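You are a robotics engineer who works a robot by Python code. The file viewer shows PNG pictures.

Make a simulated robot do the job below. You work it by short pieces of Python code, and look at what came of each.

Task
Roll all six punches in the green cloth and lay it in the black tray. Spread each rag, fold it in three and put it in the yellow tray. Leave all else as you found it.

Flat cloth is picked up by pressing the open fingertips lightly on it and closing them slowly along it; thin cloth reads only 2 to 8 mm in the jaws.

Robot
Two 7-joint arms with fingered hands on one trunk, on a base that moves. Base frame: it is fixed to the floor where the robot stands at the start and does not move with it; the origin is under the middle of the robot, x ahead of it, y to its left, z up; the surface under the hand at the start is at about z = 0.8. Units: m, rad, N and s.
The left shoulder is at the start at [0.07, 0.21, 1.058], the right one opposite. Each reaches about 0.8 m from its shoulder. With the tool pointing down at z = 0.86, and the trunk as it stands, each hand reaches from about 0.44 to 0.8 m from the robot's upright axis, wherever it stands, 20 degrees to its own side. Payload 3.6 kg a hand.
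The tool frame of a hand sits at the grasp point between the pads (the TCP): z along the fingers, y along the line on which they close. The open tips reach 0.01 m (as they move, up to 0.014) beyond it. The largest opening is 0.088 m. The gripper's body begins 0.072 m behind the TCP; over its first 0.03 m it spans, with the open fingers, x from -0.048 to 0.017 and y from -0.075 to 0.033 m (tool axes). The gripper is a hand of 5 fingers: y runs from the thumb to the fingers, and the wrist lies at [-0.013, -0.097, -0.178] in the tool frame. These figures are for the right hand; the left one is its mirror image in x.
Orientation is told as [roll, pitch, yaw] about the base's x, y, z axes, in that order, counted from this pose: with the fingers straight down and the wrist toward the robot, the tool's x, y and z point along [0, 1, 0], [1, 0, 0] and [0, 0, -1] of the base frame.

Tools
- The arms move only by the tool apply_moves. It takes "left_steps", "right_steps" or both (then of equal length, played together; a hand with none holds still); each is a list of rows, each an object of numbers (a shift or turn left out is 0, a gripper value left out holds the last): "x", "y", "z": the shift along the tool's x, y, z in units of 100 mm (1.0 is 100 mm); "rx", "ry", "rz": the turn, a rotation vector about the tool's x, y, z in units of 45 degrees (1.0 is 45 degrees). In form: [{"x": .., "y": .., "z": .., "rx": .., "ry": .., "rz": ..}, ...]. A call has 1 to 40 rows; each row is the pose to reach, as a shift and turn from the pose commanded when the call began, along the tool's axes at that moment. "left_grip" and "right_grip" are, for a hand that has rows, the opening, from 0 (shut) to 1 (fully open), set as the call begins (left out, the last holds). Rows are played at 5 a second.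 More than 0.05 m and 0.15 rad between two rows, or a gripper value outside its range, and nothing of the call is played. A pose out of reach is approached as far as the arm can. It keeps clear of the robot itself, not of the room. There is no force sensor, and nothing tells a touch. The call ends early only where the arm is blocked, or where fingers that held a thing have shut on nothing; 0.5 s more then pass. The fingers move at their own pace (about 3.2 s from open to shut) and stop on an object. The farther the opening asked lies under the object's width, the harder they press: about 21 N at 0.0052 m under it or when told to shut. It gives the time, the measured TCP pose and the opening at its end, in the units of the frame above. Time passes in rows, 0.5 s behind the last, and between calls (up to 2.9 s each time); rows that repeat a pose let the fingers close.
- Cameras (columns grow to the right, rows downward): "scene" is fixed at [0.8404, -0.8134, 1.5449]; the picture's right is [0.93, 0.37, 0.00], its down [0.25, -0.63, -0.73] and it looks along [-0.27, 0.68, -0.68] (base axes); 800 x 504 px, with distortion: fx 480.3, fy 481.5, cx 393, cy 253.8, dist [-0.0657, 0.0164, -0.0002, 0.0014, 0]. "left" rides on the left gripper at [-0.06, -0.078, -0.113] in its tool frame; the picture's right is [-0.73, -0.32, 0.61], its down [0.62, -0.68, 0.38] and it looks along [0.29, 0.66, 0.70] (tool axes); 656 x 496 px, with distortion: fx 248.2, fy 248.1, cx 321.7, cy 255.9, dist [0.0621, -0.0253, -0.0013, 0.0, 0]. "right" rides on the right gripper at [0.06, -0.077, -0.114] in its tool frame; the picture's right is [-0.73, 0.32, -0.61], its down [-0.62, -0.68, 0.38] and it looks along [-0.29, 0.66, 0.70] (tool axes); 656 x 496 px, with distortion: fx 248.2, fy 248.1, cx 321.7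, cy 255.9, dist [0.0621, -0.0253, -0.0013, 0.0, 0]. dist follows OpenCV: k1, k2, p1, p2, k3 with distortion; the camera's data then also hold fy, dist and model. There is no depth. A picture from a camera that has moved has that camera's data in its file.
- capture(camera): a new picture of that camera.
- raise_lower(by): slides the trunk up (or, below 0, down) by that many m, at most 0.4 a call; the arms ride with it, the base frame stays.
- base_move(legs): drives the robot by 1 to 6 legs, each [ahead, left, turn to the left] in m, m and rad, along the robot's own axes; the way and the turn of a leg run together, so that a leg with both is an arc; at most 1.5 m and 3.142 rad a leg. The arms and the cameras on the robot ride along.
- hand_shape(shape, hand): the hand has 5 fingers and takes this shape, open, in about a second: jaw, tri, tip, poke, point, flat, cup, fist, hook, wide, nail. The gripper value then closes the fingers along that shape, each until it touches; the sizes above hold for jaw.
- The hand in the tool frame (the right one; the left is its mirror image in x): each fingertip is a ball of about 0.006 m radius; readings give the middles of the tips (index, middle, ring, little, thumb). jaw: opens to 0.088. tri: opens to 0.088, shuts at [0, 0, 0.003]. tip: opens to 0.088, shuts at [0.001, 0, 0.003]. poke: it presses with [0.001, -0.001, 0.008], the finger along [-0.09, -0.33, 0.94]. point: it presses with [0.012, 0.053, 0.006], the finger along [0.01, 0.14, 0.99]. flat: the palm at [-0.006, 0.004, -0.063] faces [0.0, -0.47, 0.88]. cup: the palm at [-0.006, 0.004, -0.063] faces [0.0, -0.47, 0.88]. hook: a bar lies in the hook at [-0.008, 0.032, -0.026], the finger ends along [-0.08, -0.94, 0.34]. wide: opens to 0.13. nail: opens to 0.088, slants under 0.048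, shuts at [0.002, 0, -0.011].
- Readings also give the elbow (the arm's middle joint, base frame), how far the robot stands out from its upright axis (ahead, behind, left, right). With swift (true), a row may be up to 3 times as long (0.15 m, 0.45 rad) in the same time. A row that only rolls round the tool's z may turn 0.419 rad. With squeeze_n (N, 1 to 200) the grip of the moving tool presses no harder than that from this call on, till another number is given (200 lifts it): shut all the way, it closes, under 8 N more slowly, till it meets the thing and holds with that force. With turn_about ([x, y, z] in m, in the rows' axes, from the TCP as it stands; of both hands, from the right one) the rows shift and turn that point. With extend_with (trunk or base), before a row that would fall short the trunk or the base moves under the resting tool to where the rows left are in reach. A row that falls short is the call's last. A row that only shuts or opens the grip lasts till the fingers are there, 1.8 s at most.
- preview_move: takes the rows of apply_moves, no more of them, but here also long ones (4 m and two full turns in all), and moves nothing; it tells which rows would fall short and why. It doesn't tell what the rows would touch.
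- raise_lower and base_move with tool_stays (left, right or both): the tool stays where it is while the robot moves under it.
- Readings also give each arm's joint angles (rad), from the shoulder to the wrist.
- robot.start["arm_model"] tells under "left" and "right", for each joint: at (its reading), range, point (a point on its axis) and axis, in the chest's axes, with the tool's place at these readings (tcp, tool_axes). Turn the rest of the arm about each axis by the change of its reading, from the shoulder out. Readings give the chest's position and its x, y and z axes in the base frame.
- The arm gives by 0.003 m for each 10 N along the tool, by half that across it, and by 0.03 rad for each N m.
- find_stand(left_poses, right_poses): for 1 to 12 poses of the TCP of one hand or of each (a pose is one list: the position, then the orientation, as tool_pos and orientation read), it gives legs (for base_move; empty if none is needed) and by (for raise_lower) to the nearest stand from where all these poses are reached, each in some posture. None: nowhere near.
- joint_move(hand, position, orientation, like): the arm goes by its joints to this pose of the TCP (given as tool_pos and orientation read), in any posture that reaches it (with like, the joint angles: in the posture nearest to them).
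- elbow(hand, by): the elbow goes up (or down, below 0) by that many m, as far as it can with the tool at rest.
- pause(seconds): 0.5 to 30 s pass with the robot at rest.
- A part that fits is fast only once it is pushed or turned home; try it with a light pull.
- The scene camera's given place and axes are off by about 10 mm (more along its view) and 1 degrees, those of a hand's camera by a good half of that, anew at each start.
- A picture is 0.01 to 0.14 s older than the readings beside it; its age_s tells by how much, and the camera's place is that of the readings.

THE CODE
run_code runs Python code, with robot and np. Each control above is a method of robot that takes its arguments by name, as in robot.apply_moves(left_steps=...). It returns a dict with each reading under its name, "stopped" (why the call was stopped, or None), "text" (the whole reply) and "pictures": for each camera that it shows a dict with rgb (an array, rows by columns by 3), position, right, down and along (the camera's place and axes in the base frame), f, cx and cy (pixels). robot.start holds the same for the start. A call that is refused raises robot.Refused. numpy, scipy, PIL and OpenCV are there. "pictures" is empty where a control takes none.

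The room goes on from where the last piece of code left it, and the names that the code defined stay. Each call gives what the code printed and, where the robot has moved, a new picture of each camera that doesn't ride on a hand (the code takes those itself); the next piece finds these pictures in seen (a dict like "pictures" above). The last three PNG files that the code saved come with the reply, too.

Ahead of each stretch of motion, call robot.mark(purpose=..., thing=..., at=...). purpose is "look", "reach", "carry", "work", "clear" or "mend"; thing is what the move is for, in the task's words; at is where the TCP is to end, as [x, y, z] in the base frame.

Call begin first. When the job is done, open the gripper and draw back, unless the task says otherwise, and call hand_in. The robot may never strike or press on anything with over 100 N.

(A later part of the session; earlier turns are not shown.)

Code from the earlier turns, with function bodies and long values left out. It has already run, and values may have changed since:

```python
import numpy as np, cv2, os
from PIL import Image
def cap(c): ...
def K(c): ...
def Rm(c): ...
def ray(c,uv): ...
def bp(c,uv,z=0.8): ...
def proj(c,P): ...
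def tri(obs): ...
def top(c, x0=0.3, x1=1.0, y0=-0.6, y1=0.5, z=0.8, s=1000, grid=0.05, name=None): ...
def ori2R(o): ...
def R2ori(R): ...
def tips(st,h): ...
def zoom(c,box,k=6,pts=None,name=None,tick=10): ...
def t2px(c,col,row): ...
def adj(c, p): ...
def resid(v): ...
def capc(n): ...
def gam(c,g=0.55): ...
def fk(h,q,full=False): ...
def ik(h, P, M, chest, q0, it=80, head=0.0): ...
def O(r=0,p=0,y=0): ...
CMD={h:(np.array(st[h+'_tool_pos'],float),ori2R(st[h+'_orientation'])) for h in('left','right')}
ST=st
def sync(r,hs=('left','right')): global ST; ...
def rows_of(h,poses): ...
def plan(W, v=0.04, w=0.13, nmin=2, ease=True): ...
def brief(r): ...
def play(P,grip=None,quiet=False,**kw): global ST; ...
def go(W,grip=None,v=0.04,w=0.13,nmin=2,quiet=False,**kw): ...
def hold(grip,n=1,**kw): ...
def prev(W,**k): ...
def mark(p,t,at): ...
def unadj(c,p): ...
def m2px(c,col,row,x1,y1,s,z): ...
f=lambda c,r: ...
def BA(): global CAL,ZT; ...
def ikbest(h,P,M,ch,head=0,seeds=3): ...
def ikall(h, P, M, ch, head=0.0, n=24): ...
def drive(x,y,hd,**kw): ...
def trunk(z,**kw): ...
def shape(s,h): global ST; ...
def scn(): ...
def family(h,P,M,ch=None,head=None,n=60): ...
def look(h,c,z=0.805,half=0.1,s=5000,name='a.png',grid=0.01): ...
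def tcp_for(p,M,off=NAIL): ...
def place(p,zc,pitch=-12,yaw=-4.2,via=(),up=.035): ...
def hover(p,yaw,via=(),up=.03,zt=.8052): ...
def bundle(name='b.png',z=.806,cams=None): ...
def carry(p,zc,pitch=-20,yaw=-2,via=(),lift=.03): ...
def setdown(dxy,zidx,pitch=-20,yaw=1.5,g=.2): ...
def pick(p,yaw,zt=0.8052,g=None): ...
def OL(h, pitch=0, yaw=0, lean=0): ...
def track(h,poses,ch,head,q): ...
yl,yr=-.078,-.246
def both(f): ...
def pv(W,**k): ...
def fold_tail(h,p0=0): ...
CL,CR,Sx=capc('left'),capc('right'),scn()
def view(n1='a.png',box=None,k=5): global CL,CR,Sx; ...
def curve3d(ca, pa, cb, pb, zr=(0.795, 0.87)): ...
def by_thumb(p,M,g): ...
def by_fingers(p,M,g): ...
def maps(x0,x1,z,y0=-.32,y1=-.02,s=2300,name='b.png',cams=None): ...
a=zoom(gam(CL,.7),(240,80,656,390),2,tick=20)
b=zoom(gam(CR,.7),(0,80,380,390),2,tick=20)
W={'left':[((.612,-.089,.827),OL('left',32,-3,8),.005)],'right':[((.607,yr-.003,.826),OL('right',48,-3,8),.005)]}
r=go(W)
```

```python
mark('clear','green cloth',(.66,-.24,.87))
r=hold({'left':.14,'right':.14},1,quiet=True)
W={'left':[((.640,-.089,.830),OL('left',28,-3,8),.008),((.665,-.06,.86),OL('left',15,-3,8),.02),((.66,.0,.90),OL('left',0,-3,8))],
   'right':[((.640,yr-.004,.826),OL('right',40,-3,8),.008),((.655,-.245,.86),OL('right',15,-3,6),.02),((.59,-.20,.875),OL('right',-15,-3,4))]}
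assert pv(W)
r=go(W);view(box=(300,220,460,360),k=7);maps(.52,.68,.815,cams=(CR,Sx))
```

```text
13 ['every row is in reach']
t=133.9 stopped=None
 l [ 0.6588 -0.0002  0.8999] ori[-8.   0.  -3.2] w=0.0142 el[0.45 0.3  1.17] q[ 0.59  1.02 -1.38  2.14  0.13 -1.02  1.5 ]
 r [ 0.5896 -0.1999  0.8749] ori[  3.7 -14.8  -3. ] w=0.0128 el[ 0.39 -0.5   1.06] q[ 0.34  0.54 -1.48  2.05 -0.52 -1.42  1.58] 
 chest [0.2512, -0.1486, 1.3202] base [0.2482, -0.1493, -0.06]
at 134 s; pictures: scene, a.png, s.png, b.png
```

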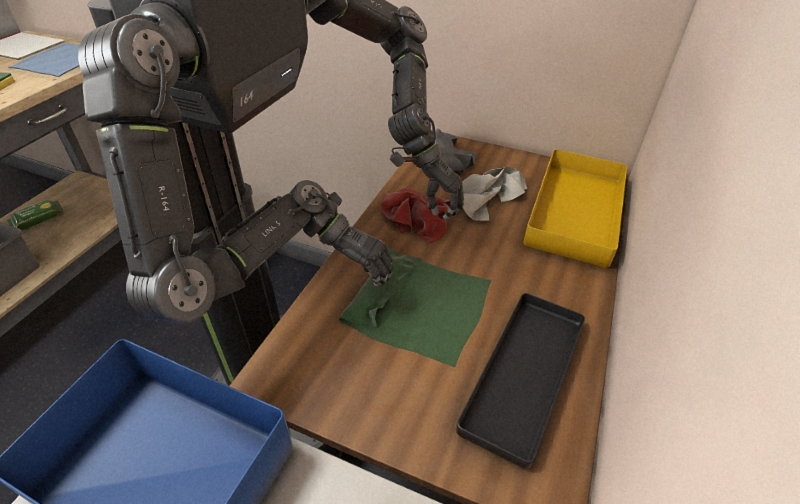

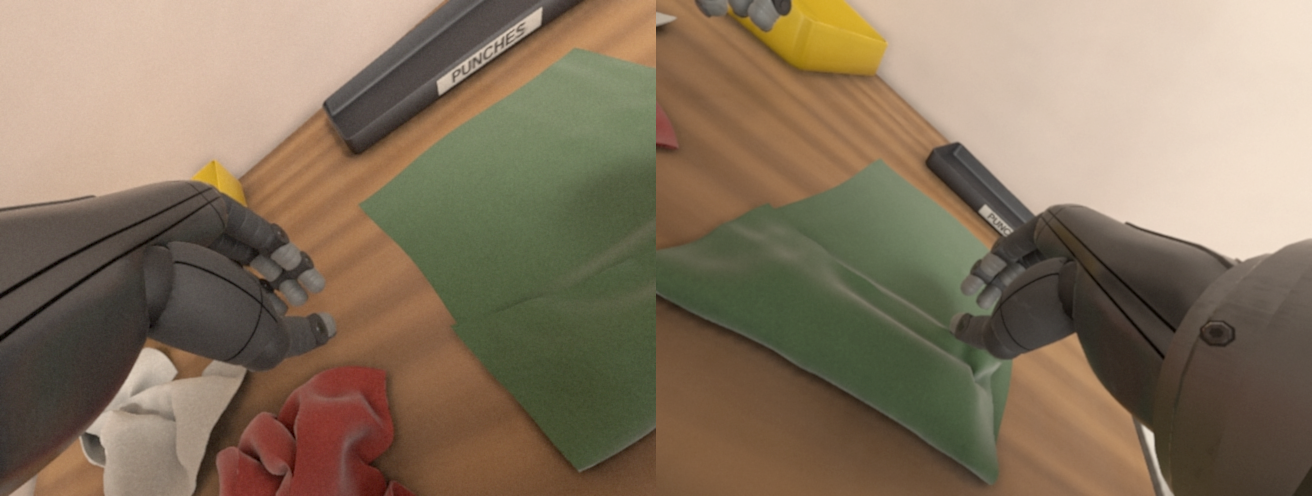

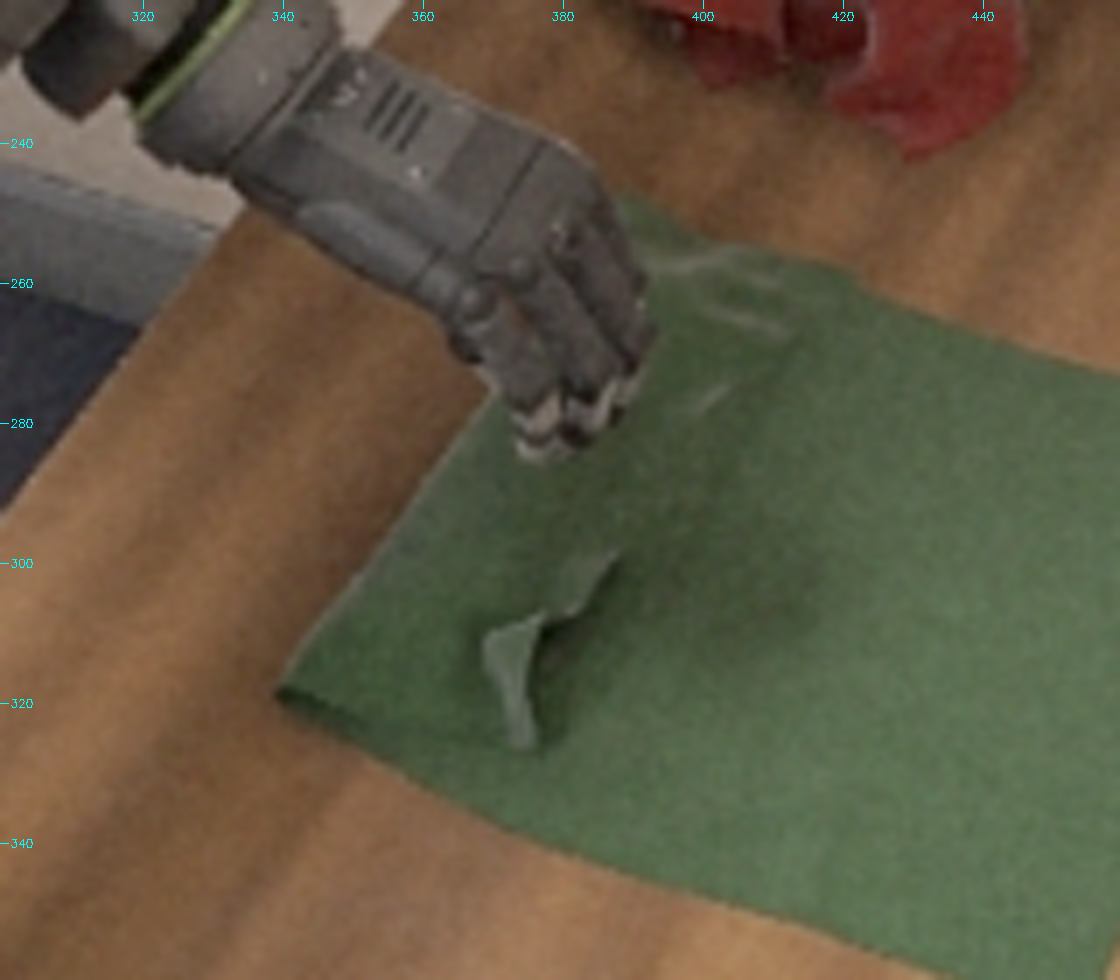

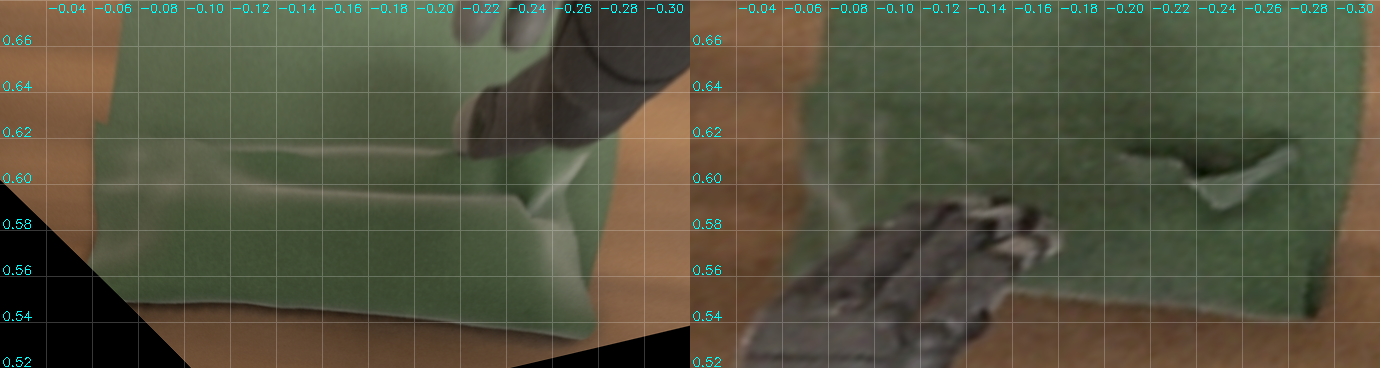

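```python
Mg=OL('right',-3,-3,4)
W={'right':[((.580,-.182,.852),OL('right',-6,-3,4),.005),((.578,-.180,.8138),Mg,.007)]}
assert pv(W)
mark('reach','green cloth roll',W['right'][-1][0])
r=go(W,{'right':.74});print(tips(r,'right'))
mark('work','green cloth roll',W['right'][-1][0])
r=hold({'right':0},2,squeeze_n=8);print(tips(r,'right'))
view(box=(300,220,460,360),k=7);maps(.52,.68,.815,cams=(CR,CL))
```

```text
13 ['every row is in reach']
t=137.3 stopped=None
 l [ 0.6589 -0.0001  0.8998] ori[-8.1  0.  -3.2] w=0.0142 el[0.45 0.3  1.17] q[ 0.59  1.02 -1.38  2.14  0.13 -1.02  1.5 ]
 r [ 0.5781 -0.1792  0.8129] ori[ 3.8 -2.9 -2.9] w=0.0650 el[ 0.34 -0.46  1.03] q[ 0.08  0.38 -1.16  1.84 -0.43 -1.22  1.32] 
 chest [0.2512, -0.1484, 1.3204] base [0.2482, -0.1493, -0.06]
[[ 0.6172 -0.1767  0.8113]
 [ 0.6159 -0.1901  0.8109]
 [ 0.6155 -0.2038  0.8136]
 [ 0.613  -0.2162  0.8235]
 [ 0.5393 -0.1775  0.8081]]
t=140.3 stopped=None
 l [ 0.6587 -0.      0.8999] ori[-8.1  0.  -3.2] w=0.0142 el[0.45 0.3  1.17] q[ 0.59  1.02 -1.38  2.14  0.13 -1.02  1.5 ]
 r [ 0.5783 -0.1792  0.8153] ori[ 3.8 -3.1 -2.8] w=0.0371 el[ 0.34 -0.46  1.03] q[ 0.08  0.39 -1.16  1.85 -0.43 -1.22  1.31] 
 chest [0.2507, -0.1483, 1.3205] base [0.2482, -0.1493, -0.06]
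[[ 0.5929 -0.1749  0.8126]
 [ 0.5919 -0.1886  0.811 ]
 [ 0.588  -0.2028  0.8131]
 [ 0.5855 -0.2163  0.8235]
 [ 0.5386 -0.1749  0.8114]]
at 140 s; pictures: scene, a.png, s.png, b.png
```

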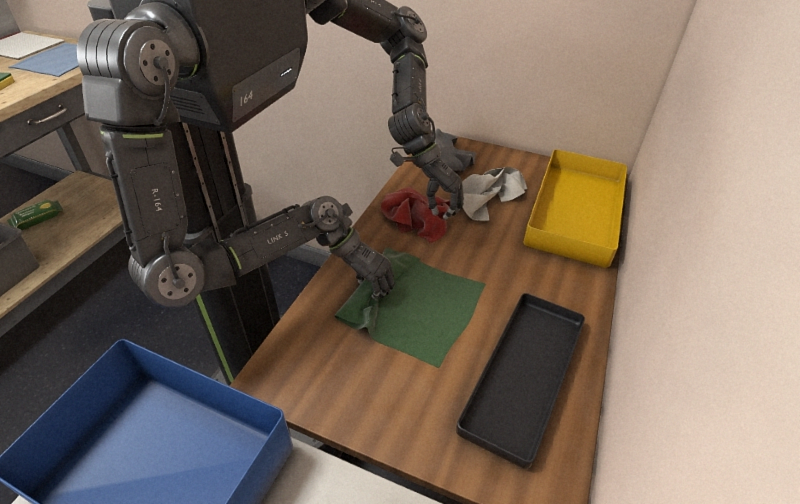

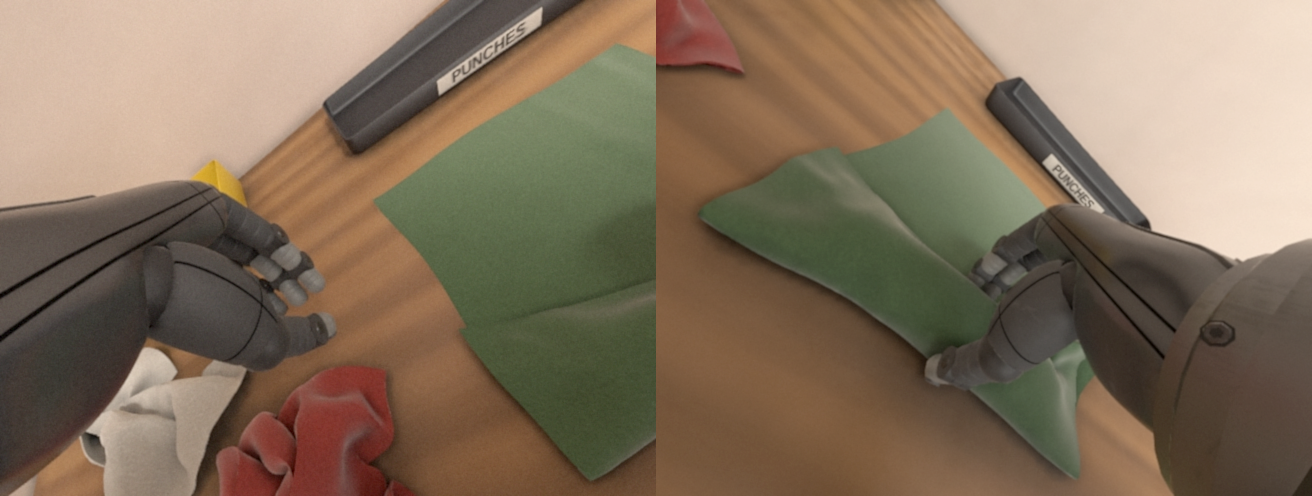

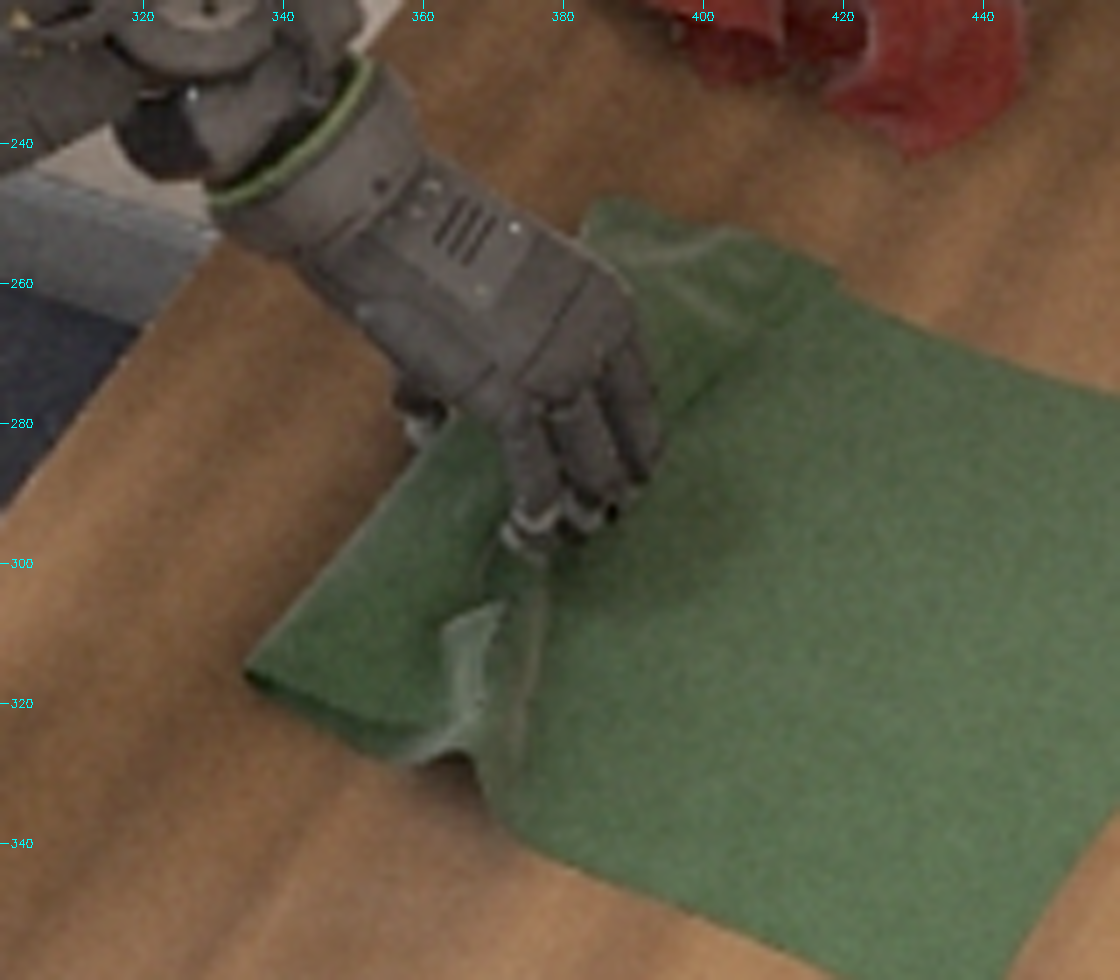

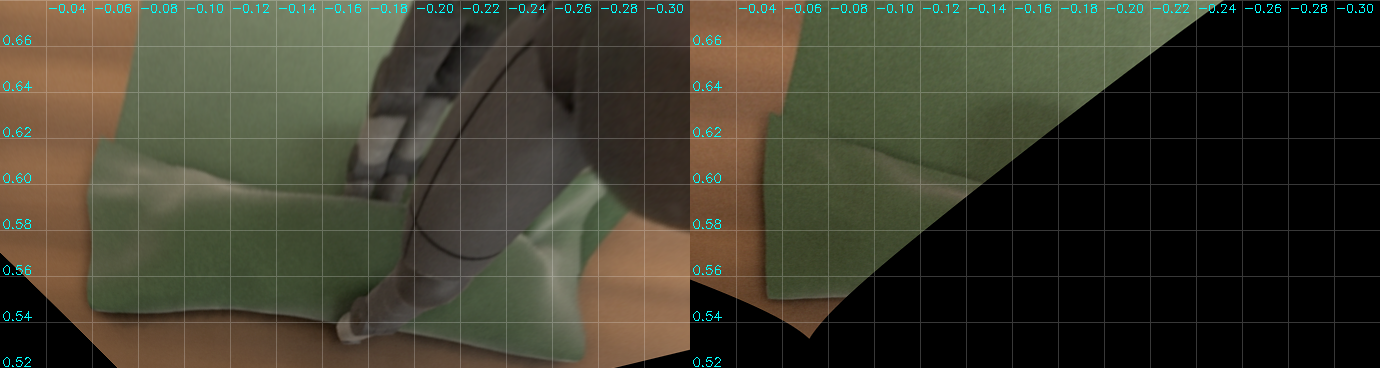

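```python
def turn_rows(p0,p1,f0,f1,n,yaw0=-3,yaw1=-3,lean=4,h='right',off=None):
    # f0,f1: where the fingers' tips (mean of index, middle) start and end
    ft=np.array(ST[h+'_fingertips']);off=(ft[0]+ft[1])/2 if off is None else off
    s=np.ones(n);s[0]=s[-1]=.6;s=np.cumsum(s)/s.sum();P=[]
    for u in s:
        M=OL(h,p0+(p1-p0)*u,yaw0+(yaw1-yaw0)*u,lean);f=np.array(f0)+(np.array(f1)-f0)*np.array([u,u,u*u])
        P.append((f-M@off,M))
    return P
def pvP(P):
    r=robot.preview_move(**{h+'_steps':rows_of(h,P[h]) for h in P});print([l for l in r['text'].split('\n') if 'fingertips' not in l]);return 'every row is in reach' in r['text']
tp=tips(ST,'right');f0=(tp[0]+tp[1])/2
P={'right':turn_rows(-3,56,f0,f0+[.014,-.001,.003],10)}
assert pvP(P)
r=play(P);print(tips(r,'right'))
view(box=(300,220,460,360),k=7);maps(.52,.68,.825,cams=(CR,CL))
```

```text
['every row is in reach']
t=143.2 stopped=None
 l [0.6589 0.0001 0.8997] ori[-8.1  0.  -3.2] w=0.0142 el[0.45 0.3  1.17] q[ 0.59  1.02 -1.38  2.14  0.13 -1.02  1.5 ]
 r [ 0.6022 -0.1803  0.8277] ori[ 3.8 55.9 -3. ] w=0.0006 el[ 0.52 -0.43  1.11] q[ 0.79  0.26 -1.43  1.26  1.18 -1.41  1.02] 
 chest [0.2522, -0.1483, 1.3202] base [0.2482, -0.1493, -0.06]
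[[ 0.5994 -0.1758  0.8291]
 [ 0.5958 -0.1903  0.8289]
 [ 0.6041 -0.2027  0.8204]
 [ 0.6071 -0.2173  0.8319]
 [ 0.5931 -0.1795  0.838 ]]
at 143 s; pictures: scene, a.png, s.png, b.png
```

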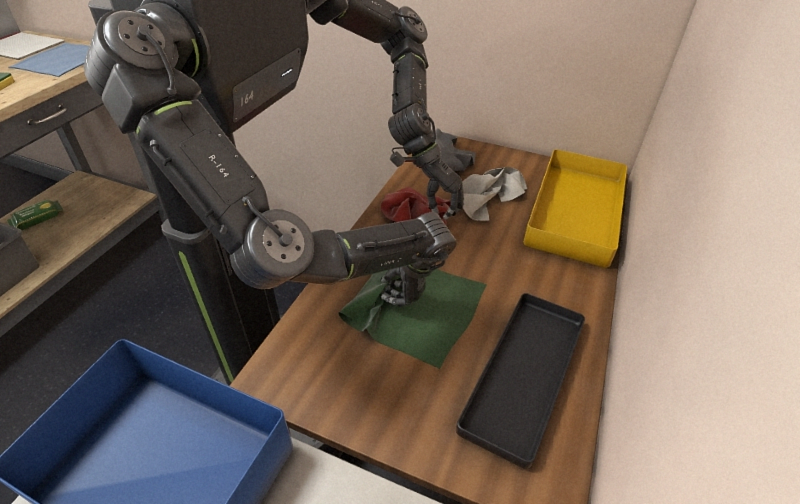

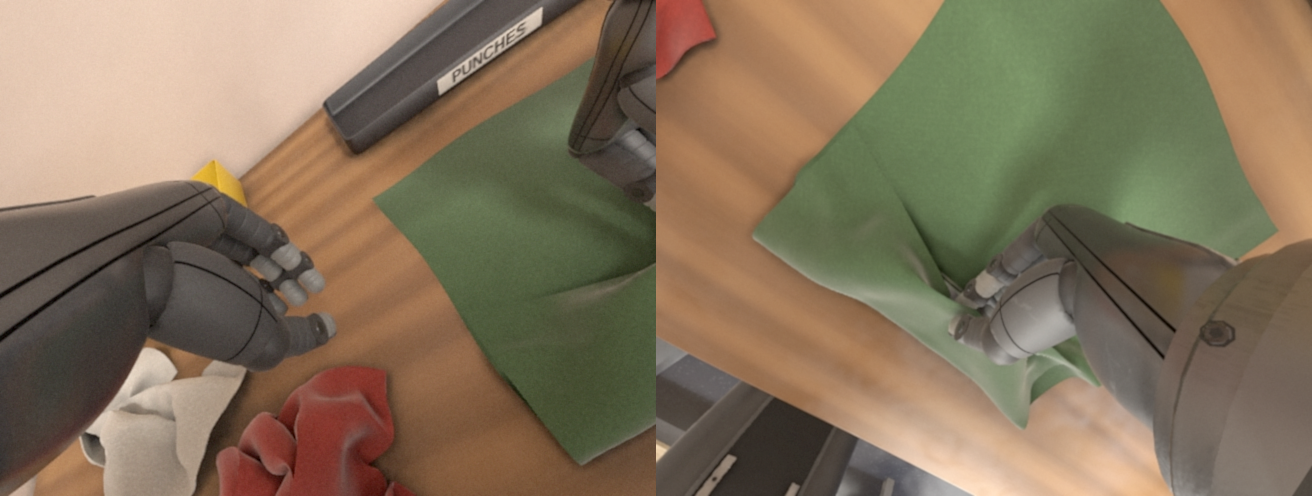

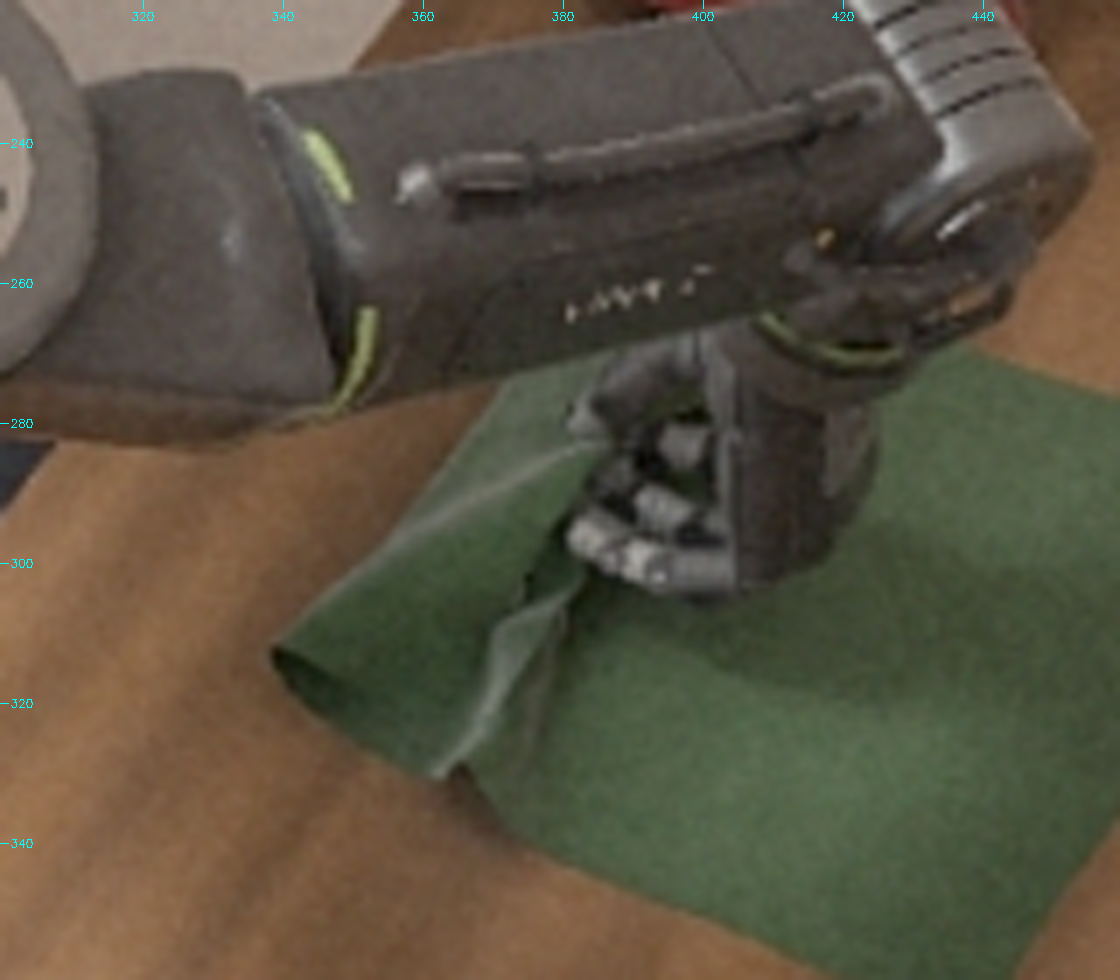

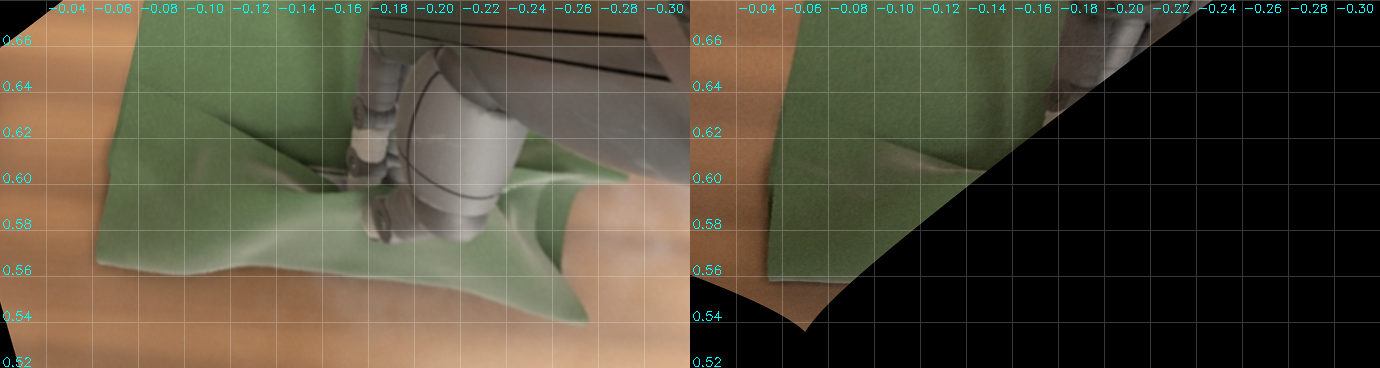

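```python
mark('mend','green cloth roll',(.75,-.27,.86))
r=hold({'right':.2},1,quiet=True)
W={'right':[((.612,-.181,.85),OL('right',45,-3,4),.012),((.68,-.22,.88),OL('right',15,-5,8)),((.735,-.27,.865),OL('right',0,-8,8))],
   'left':[((.67,-.01,.90),OL('left',0,-3,8)),((.72,-.06,.885),OL('left',0,-5,8)),((.76,-.105,.865),OL('left',0,-8,8))]}
assert pv(W)
r=go(W,{'left':.42,'right':.42});view(box=(300,220,520,390),k=6);maps(.66,.86,.801,y0=-.34,y1=-.04)
top(gam(Sx,.8),.48,.86,-.35,0,z=.806,s=2400,grid=.02,name='a.png');
```

```text
10 ['every row is in reach']
t=147.0 stopped=None
 l [ 0.7593 -0.1056  0.8653] ori[-8.1  0.  -8.1] w=0.0368 el[0.53 0.19 1.13] q[ 0.76  0.58 -1.4   1.64  0.28 -0.94  1.31]
 r [ 0.7349 -0.2712  0.8651] ori[ 8.   0.1 -8.1] w=0.0342 el[ 0.51 -0.53  1.16] q[ 0.91  0.63 -1.65  1.72  0.24 -1.03  1.68] 
 chest [0.2525, -0.1493, 1.3208] base [0.2482, -0.1493, -0.06]
at 147 s; pictures: scene, s.png, b.png, a.png
```

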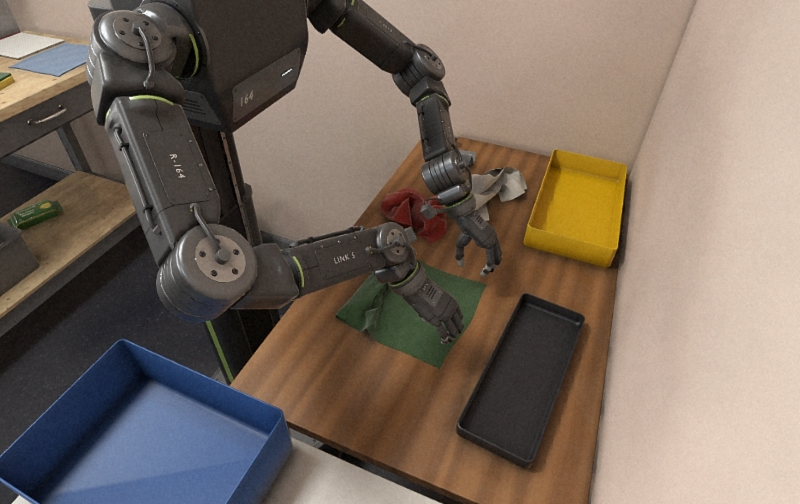

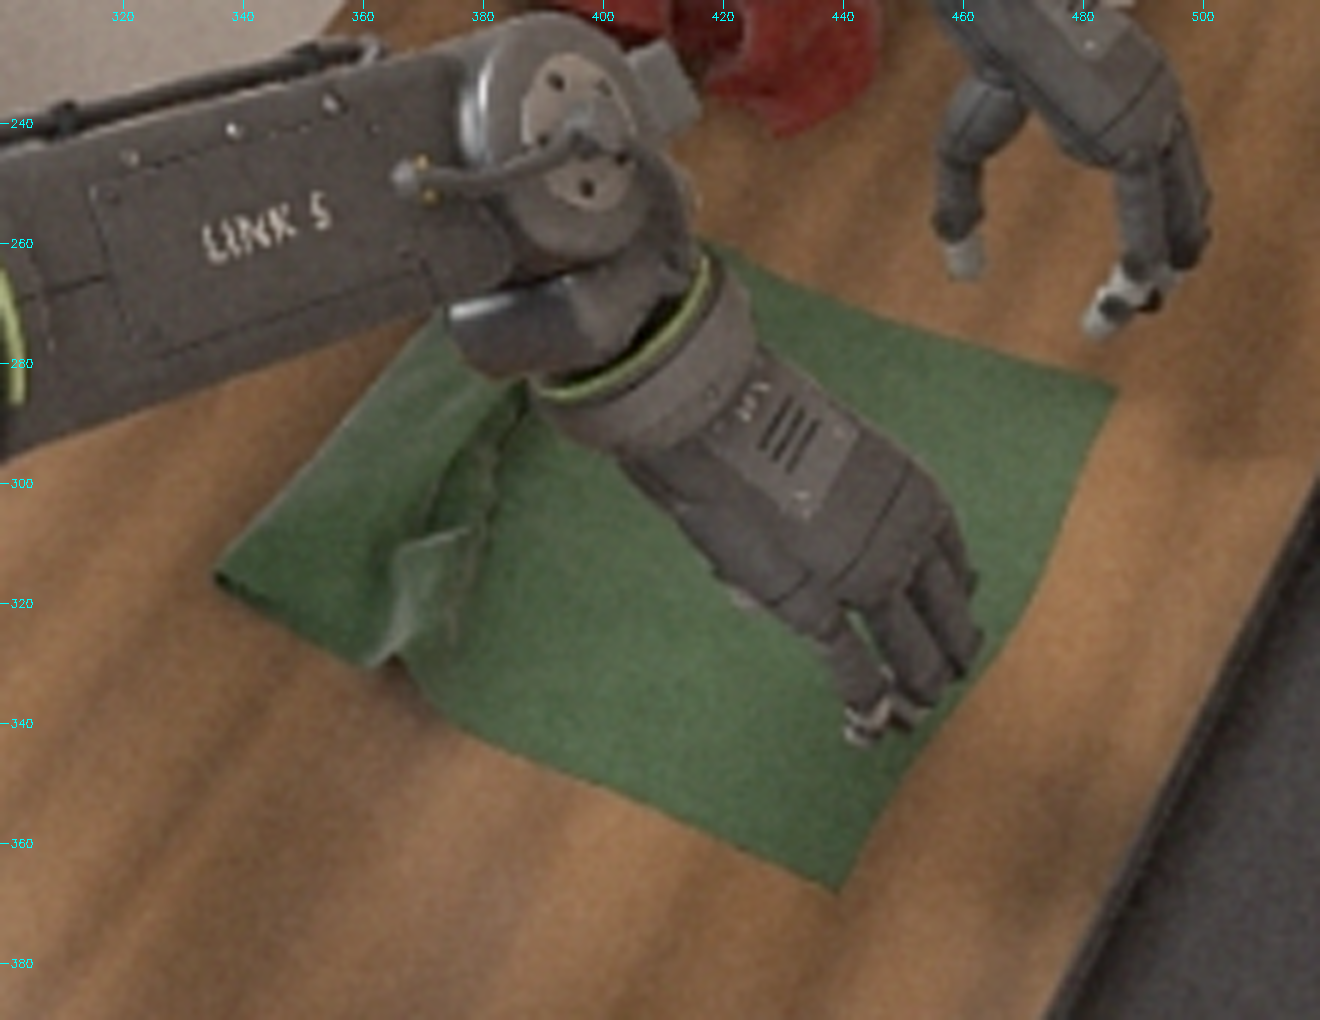

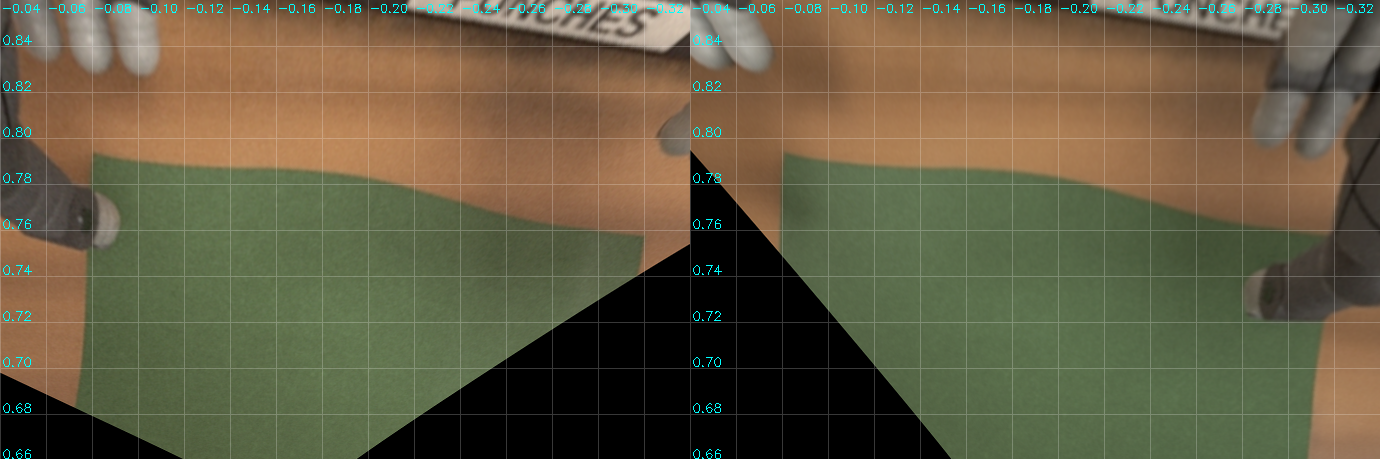

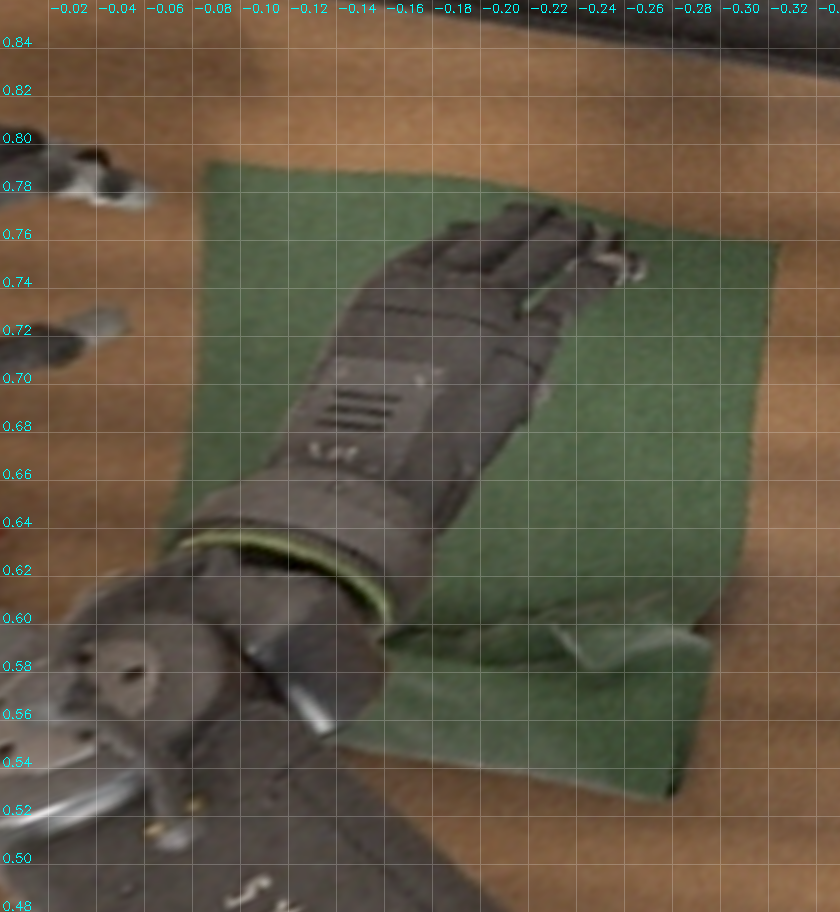

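```python
P0={'left':np.array([.763,-.115,.8082]),'right':np.array([.735,-.283,.8082])};M0=both(lambda h:OL(h,0,-8,8))
mark('reach','green cloth',P0['right'])
r=go(both(lambda h:[(P0[h]+[0,0,.018],M0[h],.025),(P0[h],M0[h],.009)]),quiet=True);print(r['left_tool_pos'],r['right_tool_pos'])
mark('work','green cloth',P0['right'])
r=play(both(lambda h:[(P0[h]+np.array([-1,.14,0])*d,M0[h]) for d in np.linspace(.001,.006,7)]),{'left':0,'right':0},squeeze_n=15,quiet=True)
print(r['left_width'],r['right_width'],r['left_fingertips'],r['right_fingertips'])
r=go(both(lambda h:[(P0[h]+[-.004,0,.03],M0[h],.01)]))
view(box=(300,220,520,390),k=6)
```

```text
[0.7624, -0.1162, 0.8105] [0.7364, -0.2842, 0.8111]
0.0 0.0 [[-0.0054, 0.002, 0.0033], [0.0085, 0.003, 0.0028], [0.0225, -0.0017, 0.0001], [0.0355, 0.0003, -0.0099], [-0.0002, -0.0085, 0.0033]] [[0.0062, 0.0032, 0.004], [-0.0092, 0.0039, 0.003], [-0.0228, -0.0008, 0.0009], [-0.0359, 0.0, -0.0092], [-0.0007, -0.0058, 0.0036]]
t=152.0 stopped=None
 l [ 0.7584 -0.1162  0.8385] ori[-8.1  0.  -8.1] w=0.0000 el[0.53 0.17 1.11] q[ 0.72  0.52 -1.41  1.54  0.24 -0.89  1.32]
 r [ 0.7319 -0.284   0.8377] ori[ 8.   0.1 -8.1] w=0.0000 el[ 0.5  -0.53  1.15] q[ 0.86  0.63 -1.65  1.65  0.18 -0.96  1.69] 
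 chest [0.2526, -0.1497, 1.3205] base [0.2482, -0.1493, -0.06]
at 152 s; pictures: scene, a.png, s.png
```

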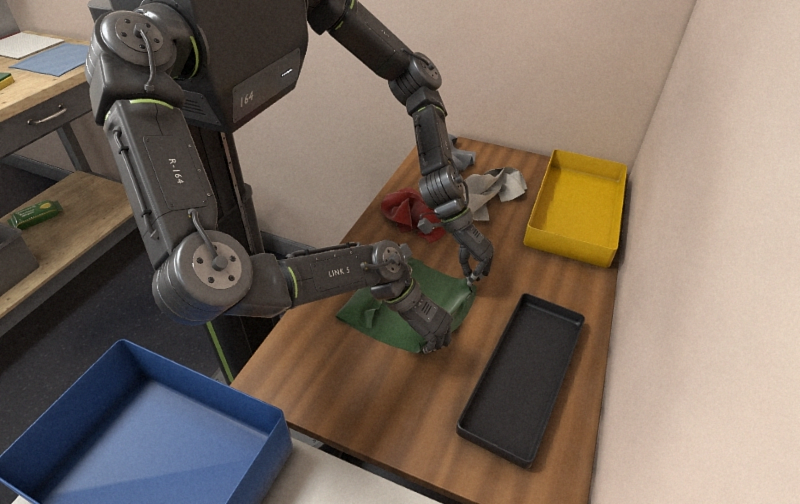

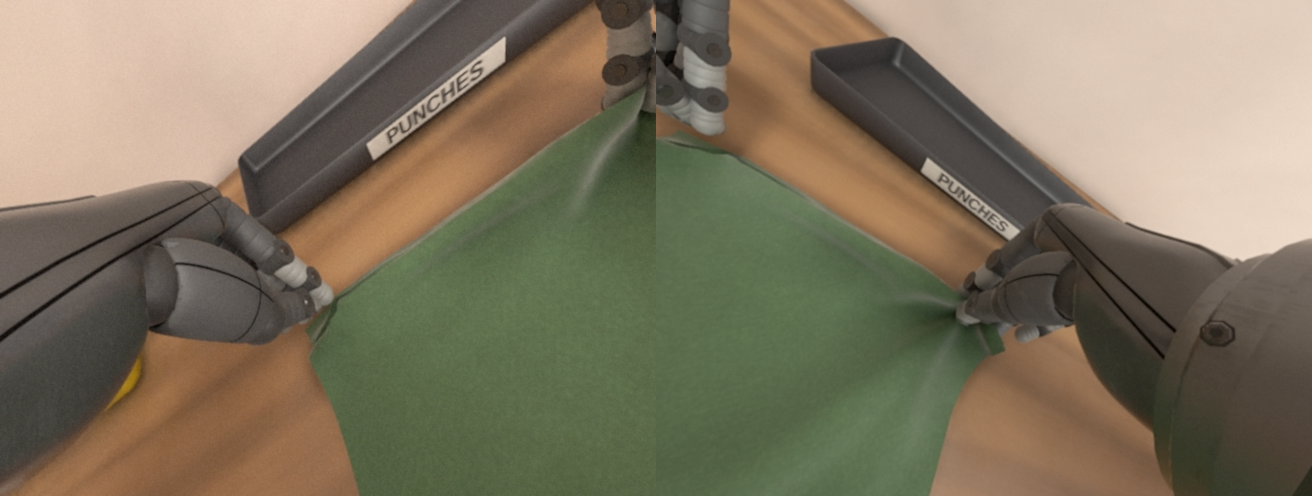

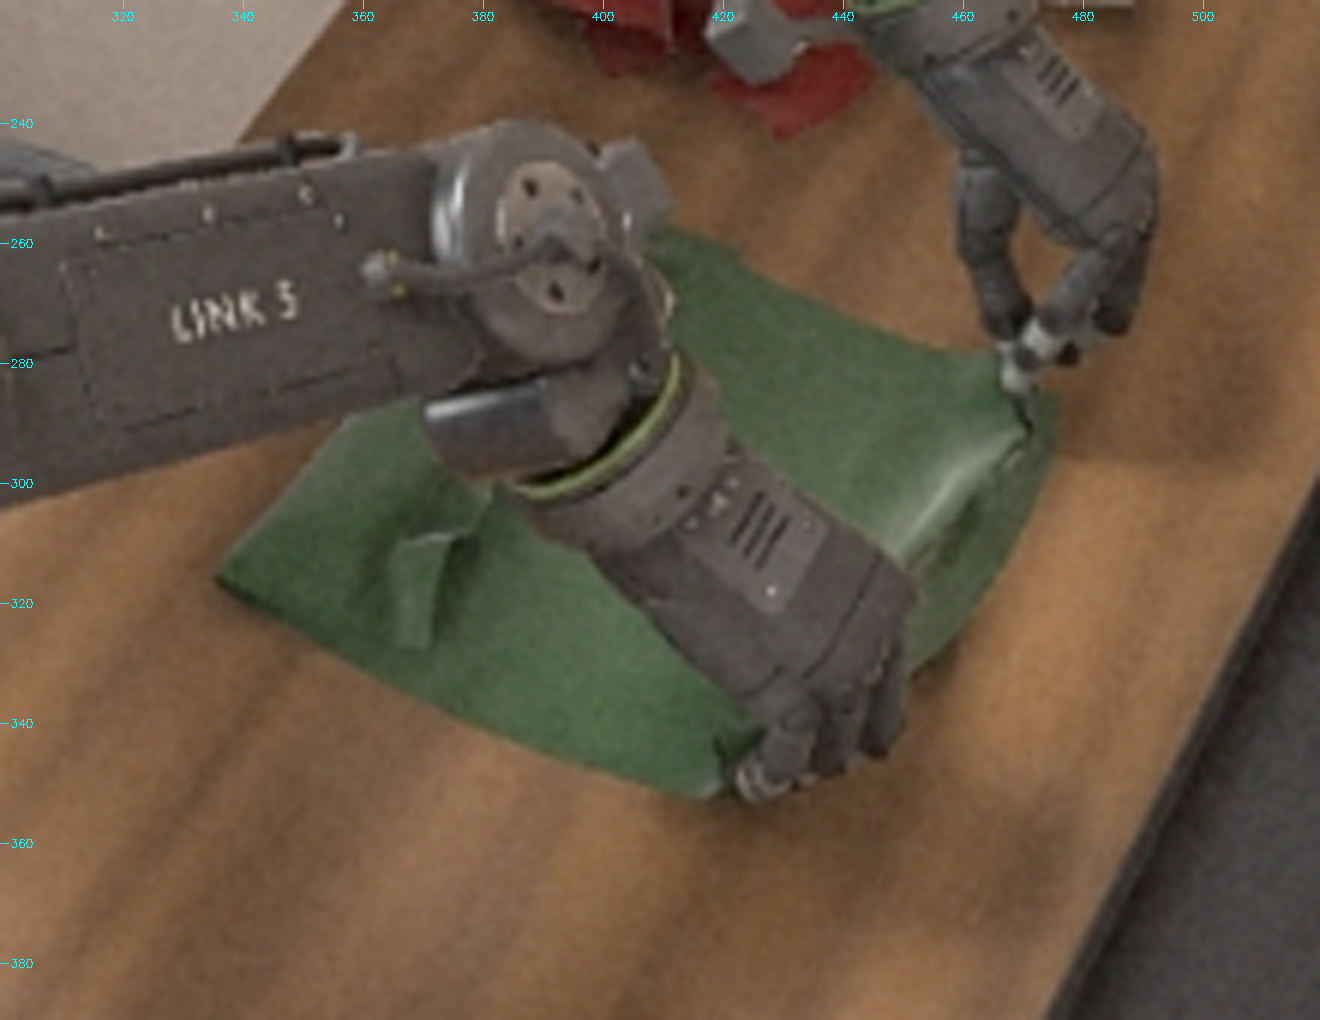

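```python
a=zoom(gam(CL,.7),(240,220,420,400),4,tick=20);b=zoom(gam(CR,.7),(0,70,180,250),4,tick=20)
Image.fromarray(np.hstack([a,b])).save('a.png')
zoom(gam(Sx,.7),(435,255,495,335),12,name='s.png')
print(tips(ST,'left'))
```

```text
[[ 0.7592 -0.1232  0.8351]
 [ 0.7607 -0.1082  0.8353]
 [ 0.7635 -0.0943  0.8349]
 [ 0.7669 -0.0802  0.8438]
 [ 0.7613 -0.1159  0.8381]]
at 152 s; pictures: a.png, s.png
```

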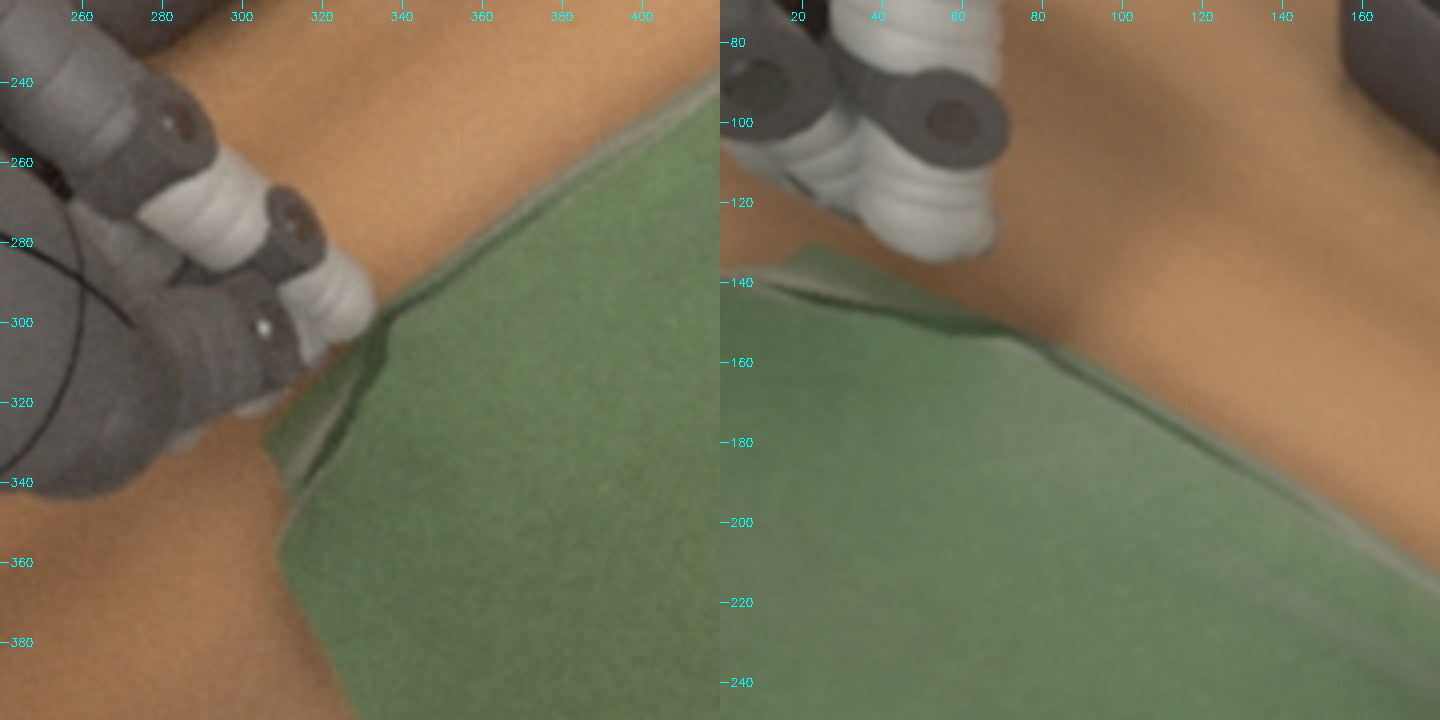

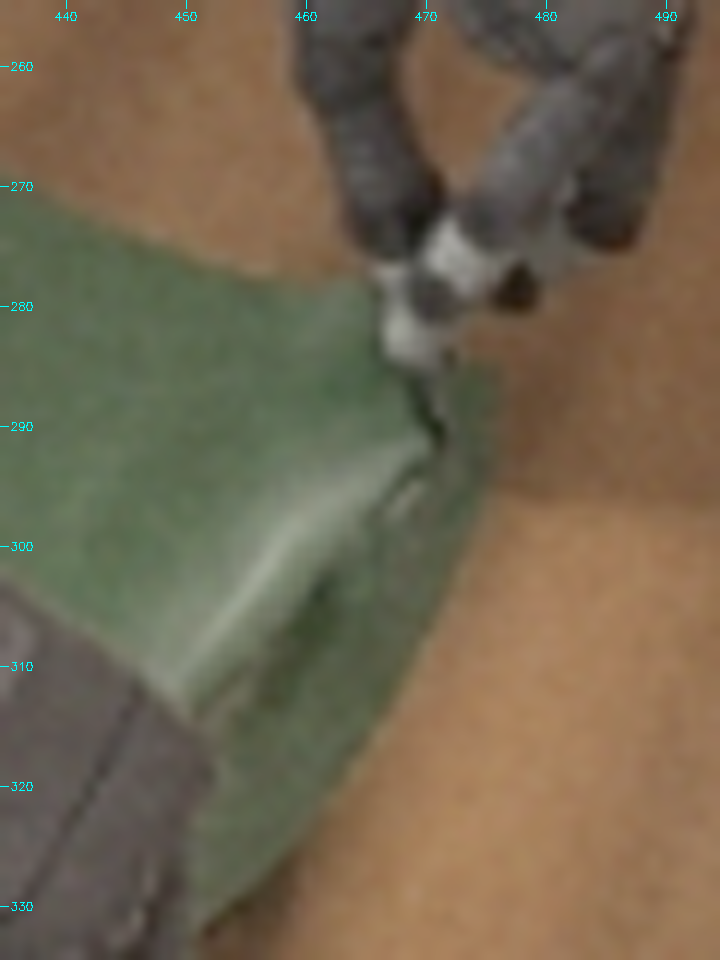

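```python
print(tri([(CL,(337,300)),(CR,(73,153)),(Sx,(471,291))]),tri([(CL,(305,329)),(CR,(22,131)),(Sx,(476,285))]))
k=tri([(CL,(337,300)),(CR,(73,153)),(Sx,(471,291))])[0]
assert abs(k[0]-.755)<.015
M=OL('left',0,-8,6);t=np.array([k[0]-.004,-.116,.8098])
mark('mend','green cloth',t)
c=CMD['left'][0]
r=play({'left':[(c,CMD['left'][1]),(c+[-.002,0,-.002],M),(c+[-.004,0,-.005],M),(t+[0,0,.014],M),(t+[0,0,.006],M),(t,M)]},{'left':.36},quiet=True);print(tips(r,'left'))
r=hold({'left':0},2,squeeze_n=6,quiet=True);print(r['left_width'],r['left_fingertips'])
r=go({'left':[(t+[-.002,0,.028],M,.01)]});print(r['left_fingertips'])
view(box=(300,220,520,390),k=6)
```

```text
(array([ 0.7677, -0.1229,  0.8112]), [array([ 0. , -0.7]), array([-2.1, -1. ]), array([-0.1,  0.3])]) (array([ 0.7725, -0.0911,  0.8006]), [array([0.6, 0.5]), array([ 0.1, -0.8]), array([0., 0.])])
[[ 0.7843 -0.1256  0.8085]
 [ 0.7859 -0.1121  0.8068]
 [ 0.7896 -0.0985  0.8089]
 [ 0.7918 -0.0847  0.8162]
 [ 0.7393 -0.1143  0.8076]]
0.0 [[-0.0049, 0.0031, 0.0047], [0.0093, 0.0021, 0.0027], [0.0225, -0.0017, 0.0001], [0.036, -0.0004, -0.0096], [0.002, -0.0054, 0.0035]]
t=158.7 stopped=None
 l [ 0.7609 -0.1173  0.838 ] ori[-6.1  0.  -8.1] w=0.0000 el[0.53 0.17 1.11] q[ 0.74  0.5  -1.42  1.53  0.23 -0.92  1.32]
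 r [ 0.7318 -0.284   0.8375] ori[ 8.   0.1 -8.1] w=0.0000 el[ 0.5  -0.53  1.15] q[ 0.86  0.63 -1.65  1.65  0.18 -0.96  1.69] 
 chest [0.2526, -0.1497, 1.3208] base [0.2483, -0.1493, -0.06]
[[-0.0054, 0.0011, 0.0033], [0.0096, 0.0025, 0.004], [0.0225, -0.0017, 0.0001], [0.036, -0.0004, -0.0096], [0.0016, -0.0052, 0.0041]]
at 159 s; pictures: scene, a.png, s.png
```

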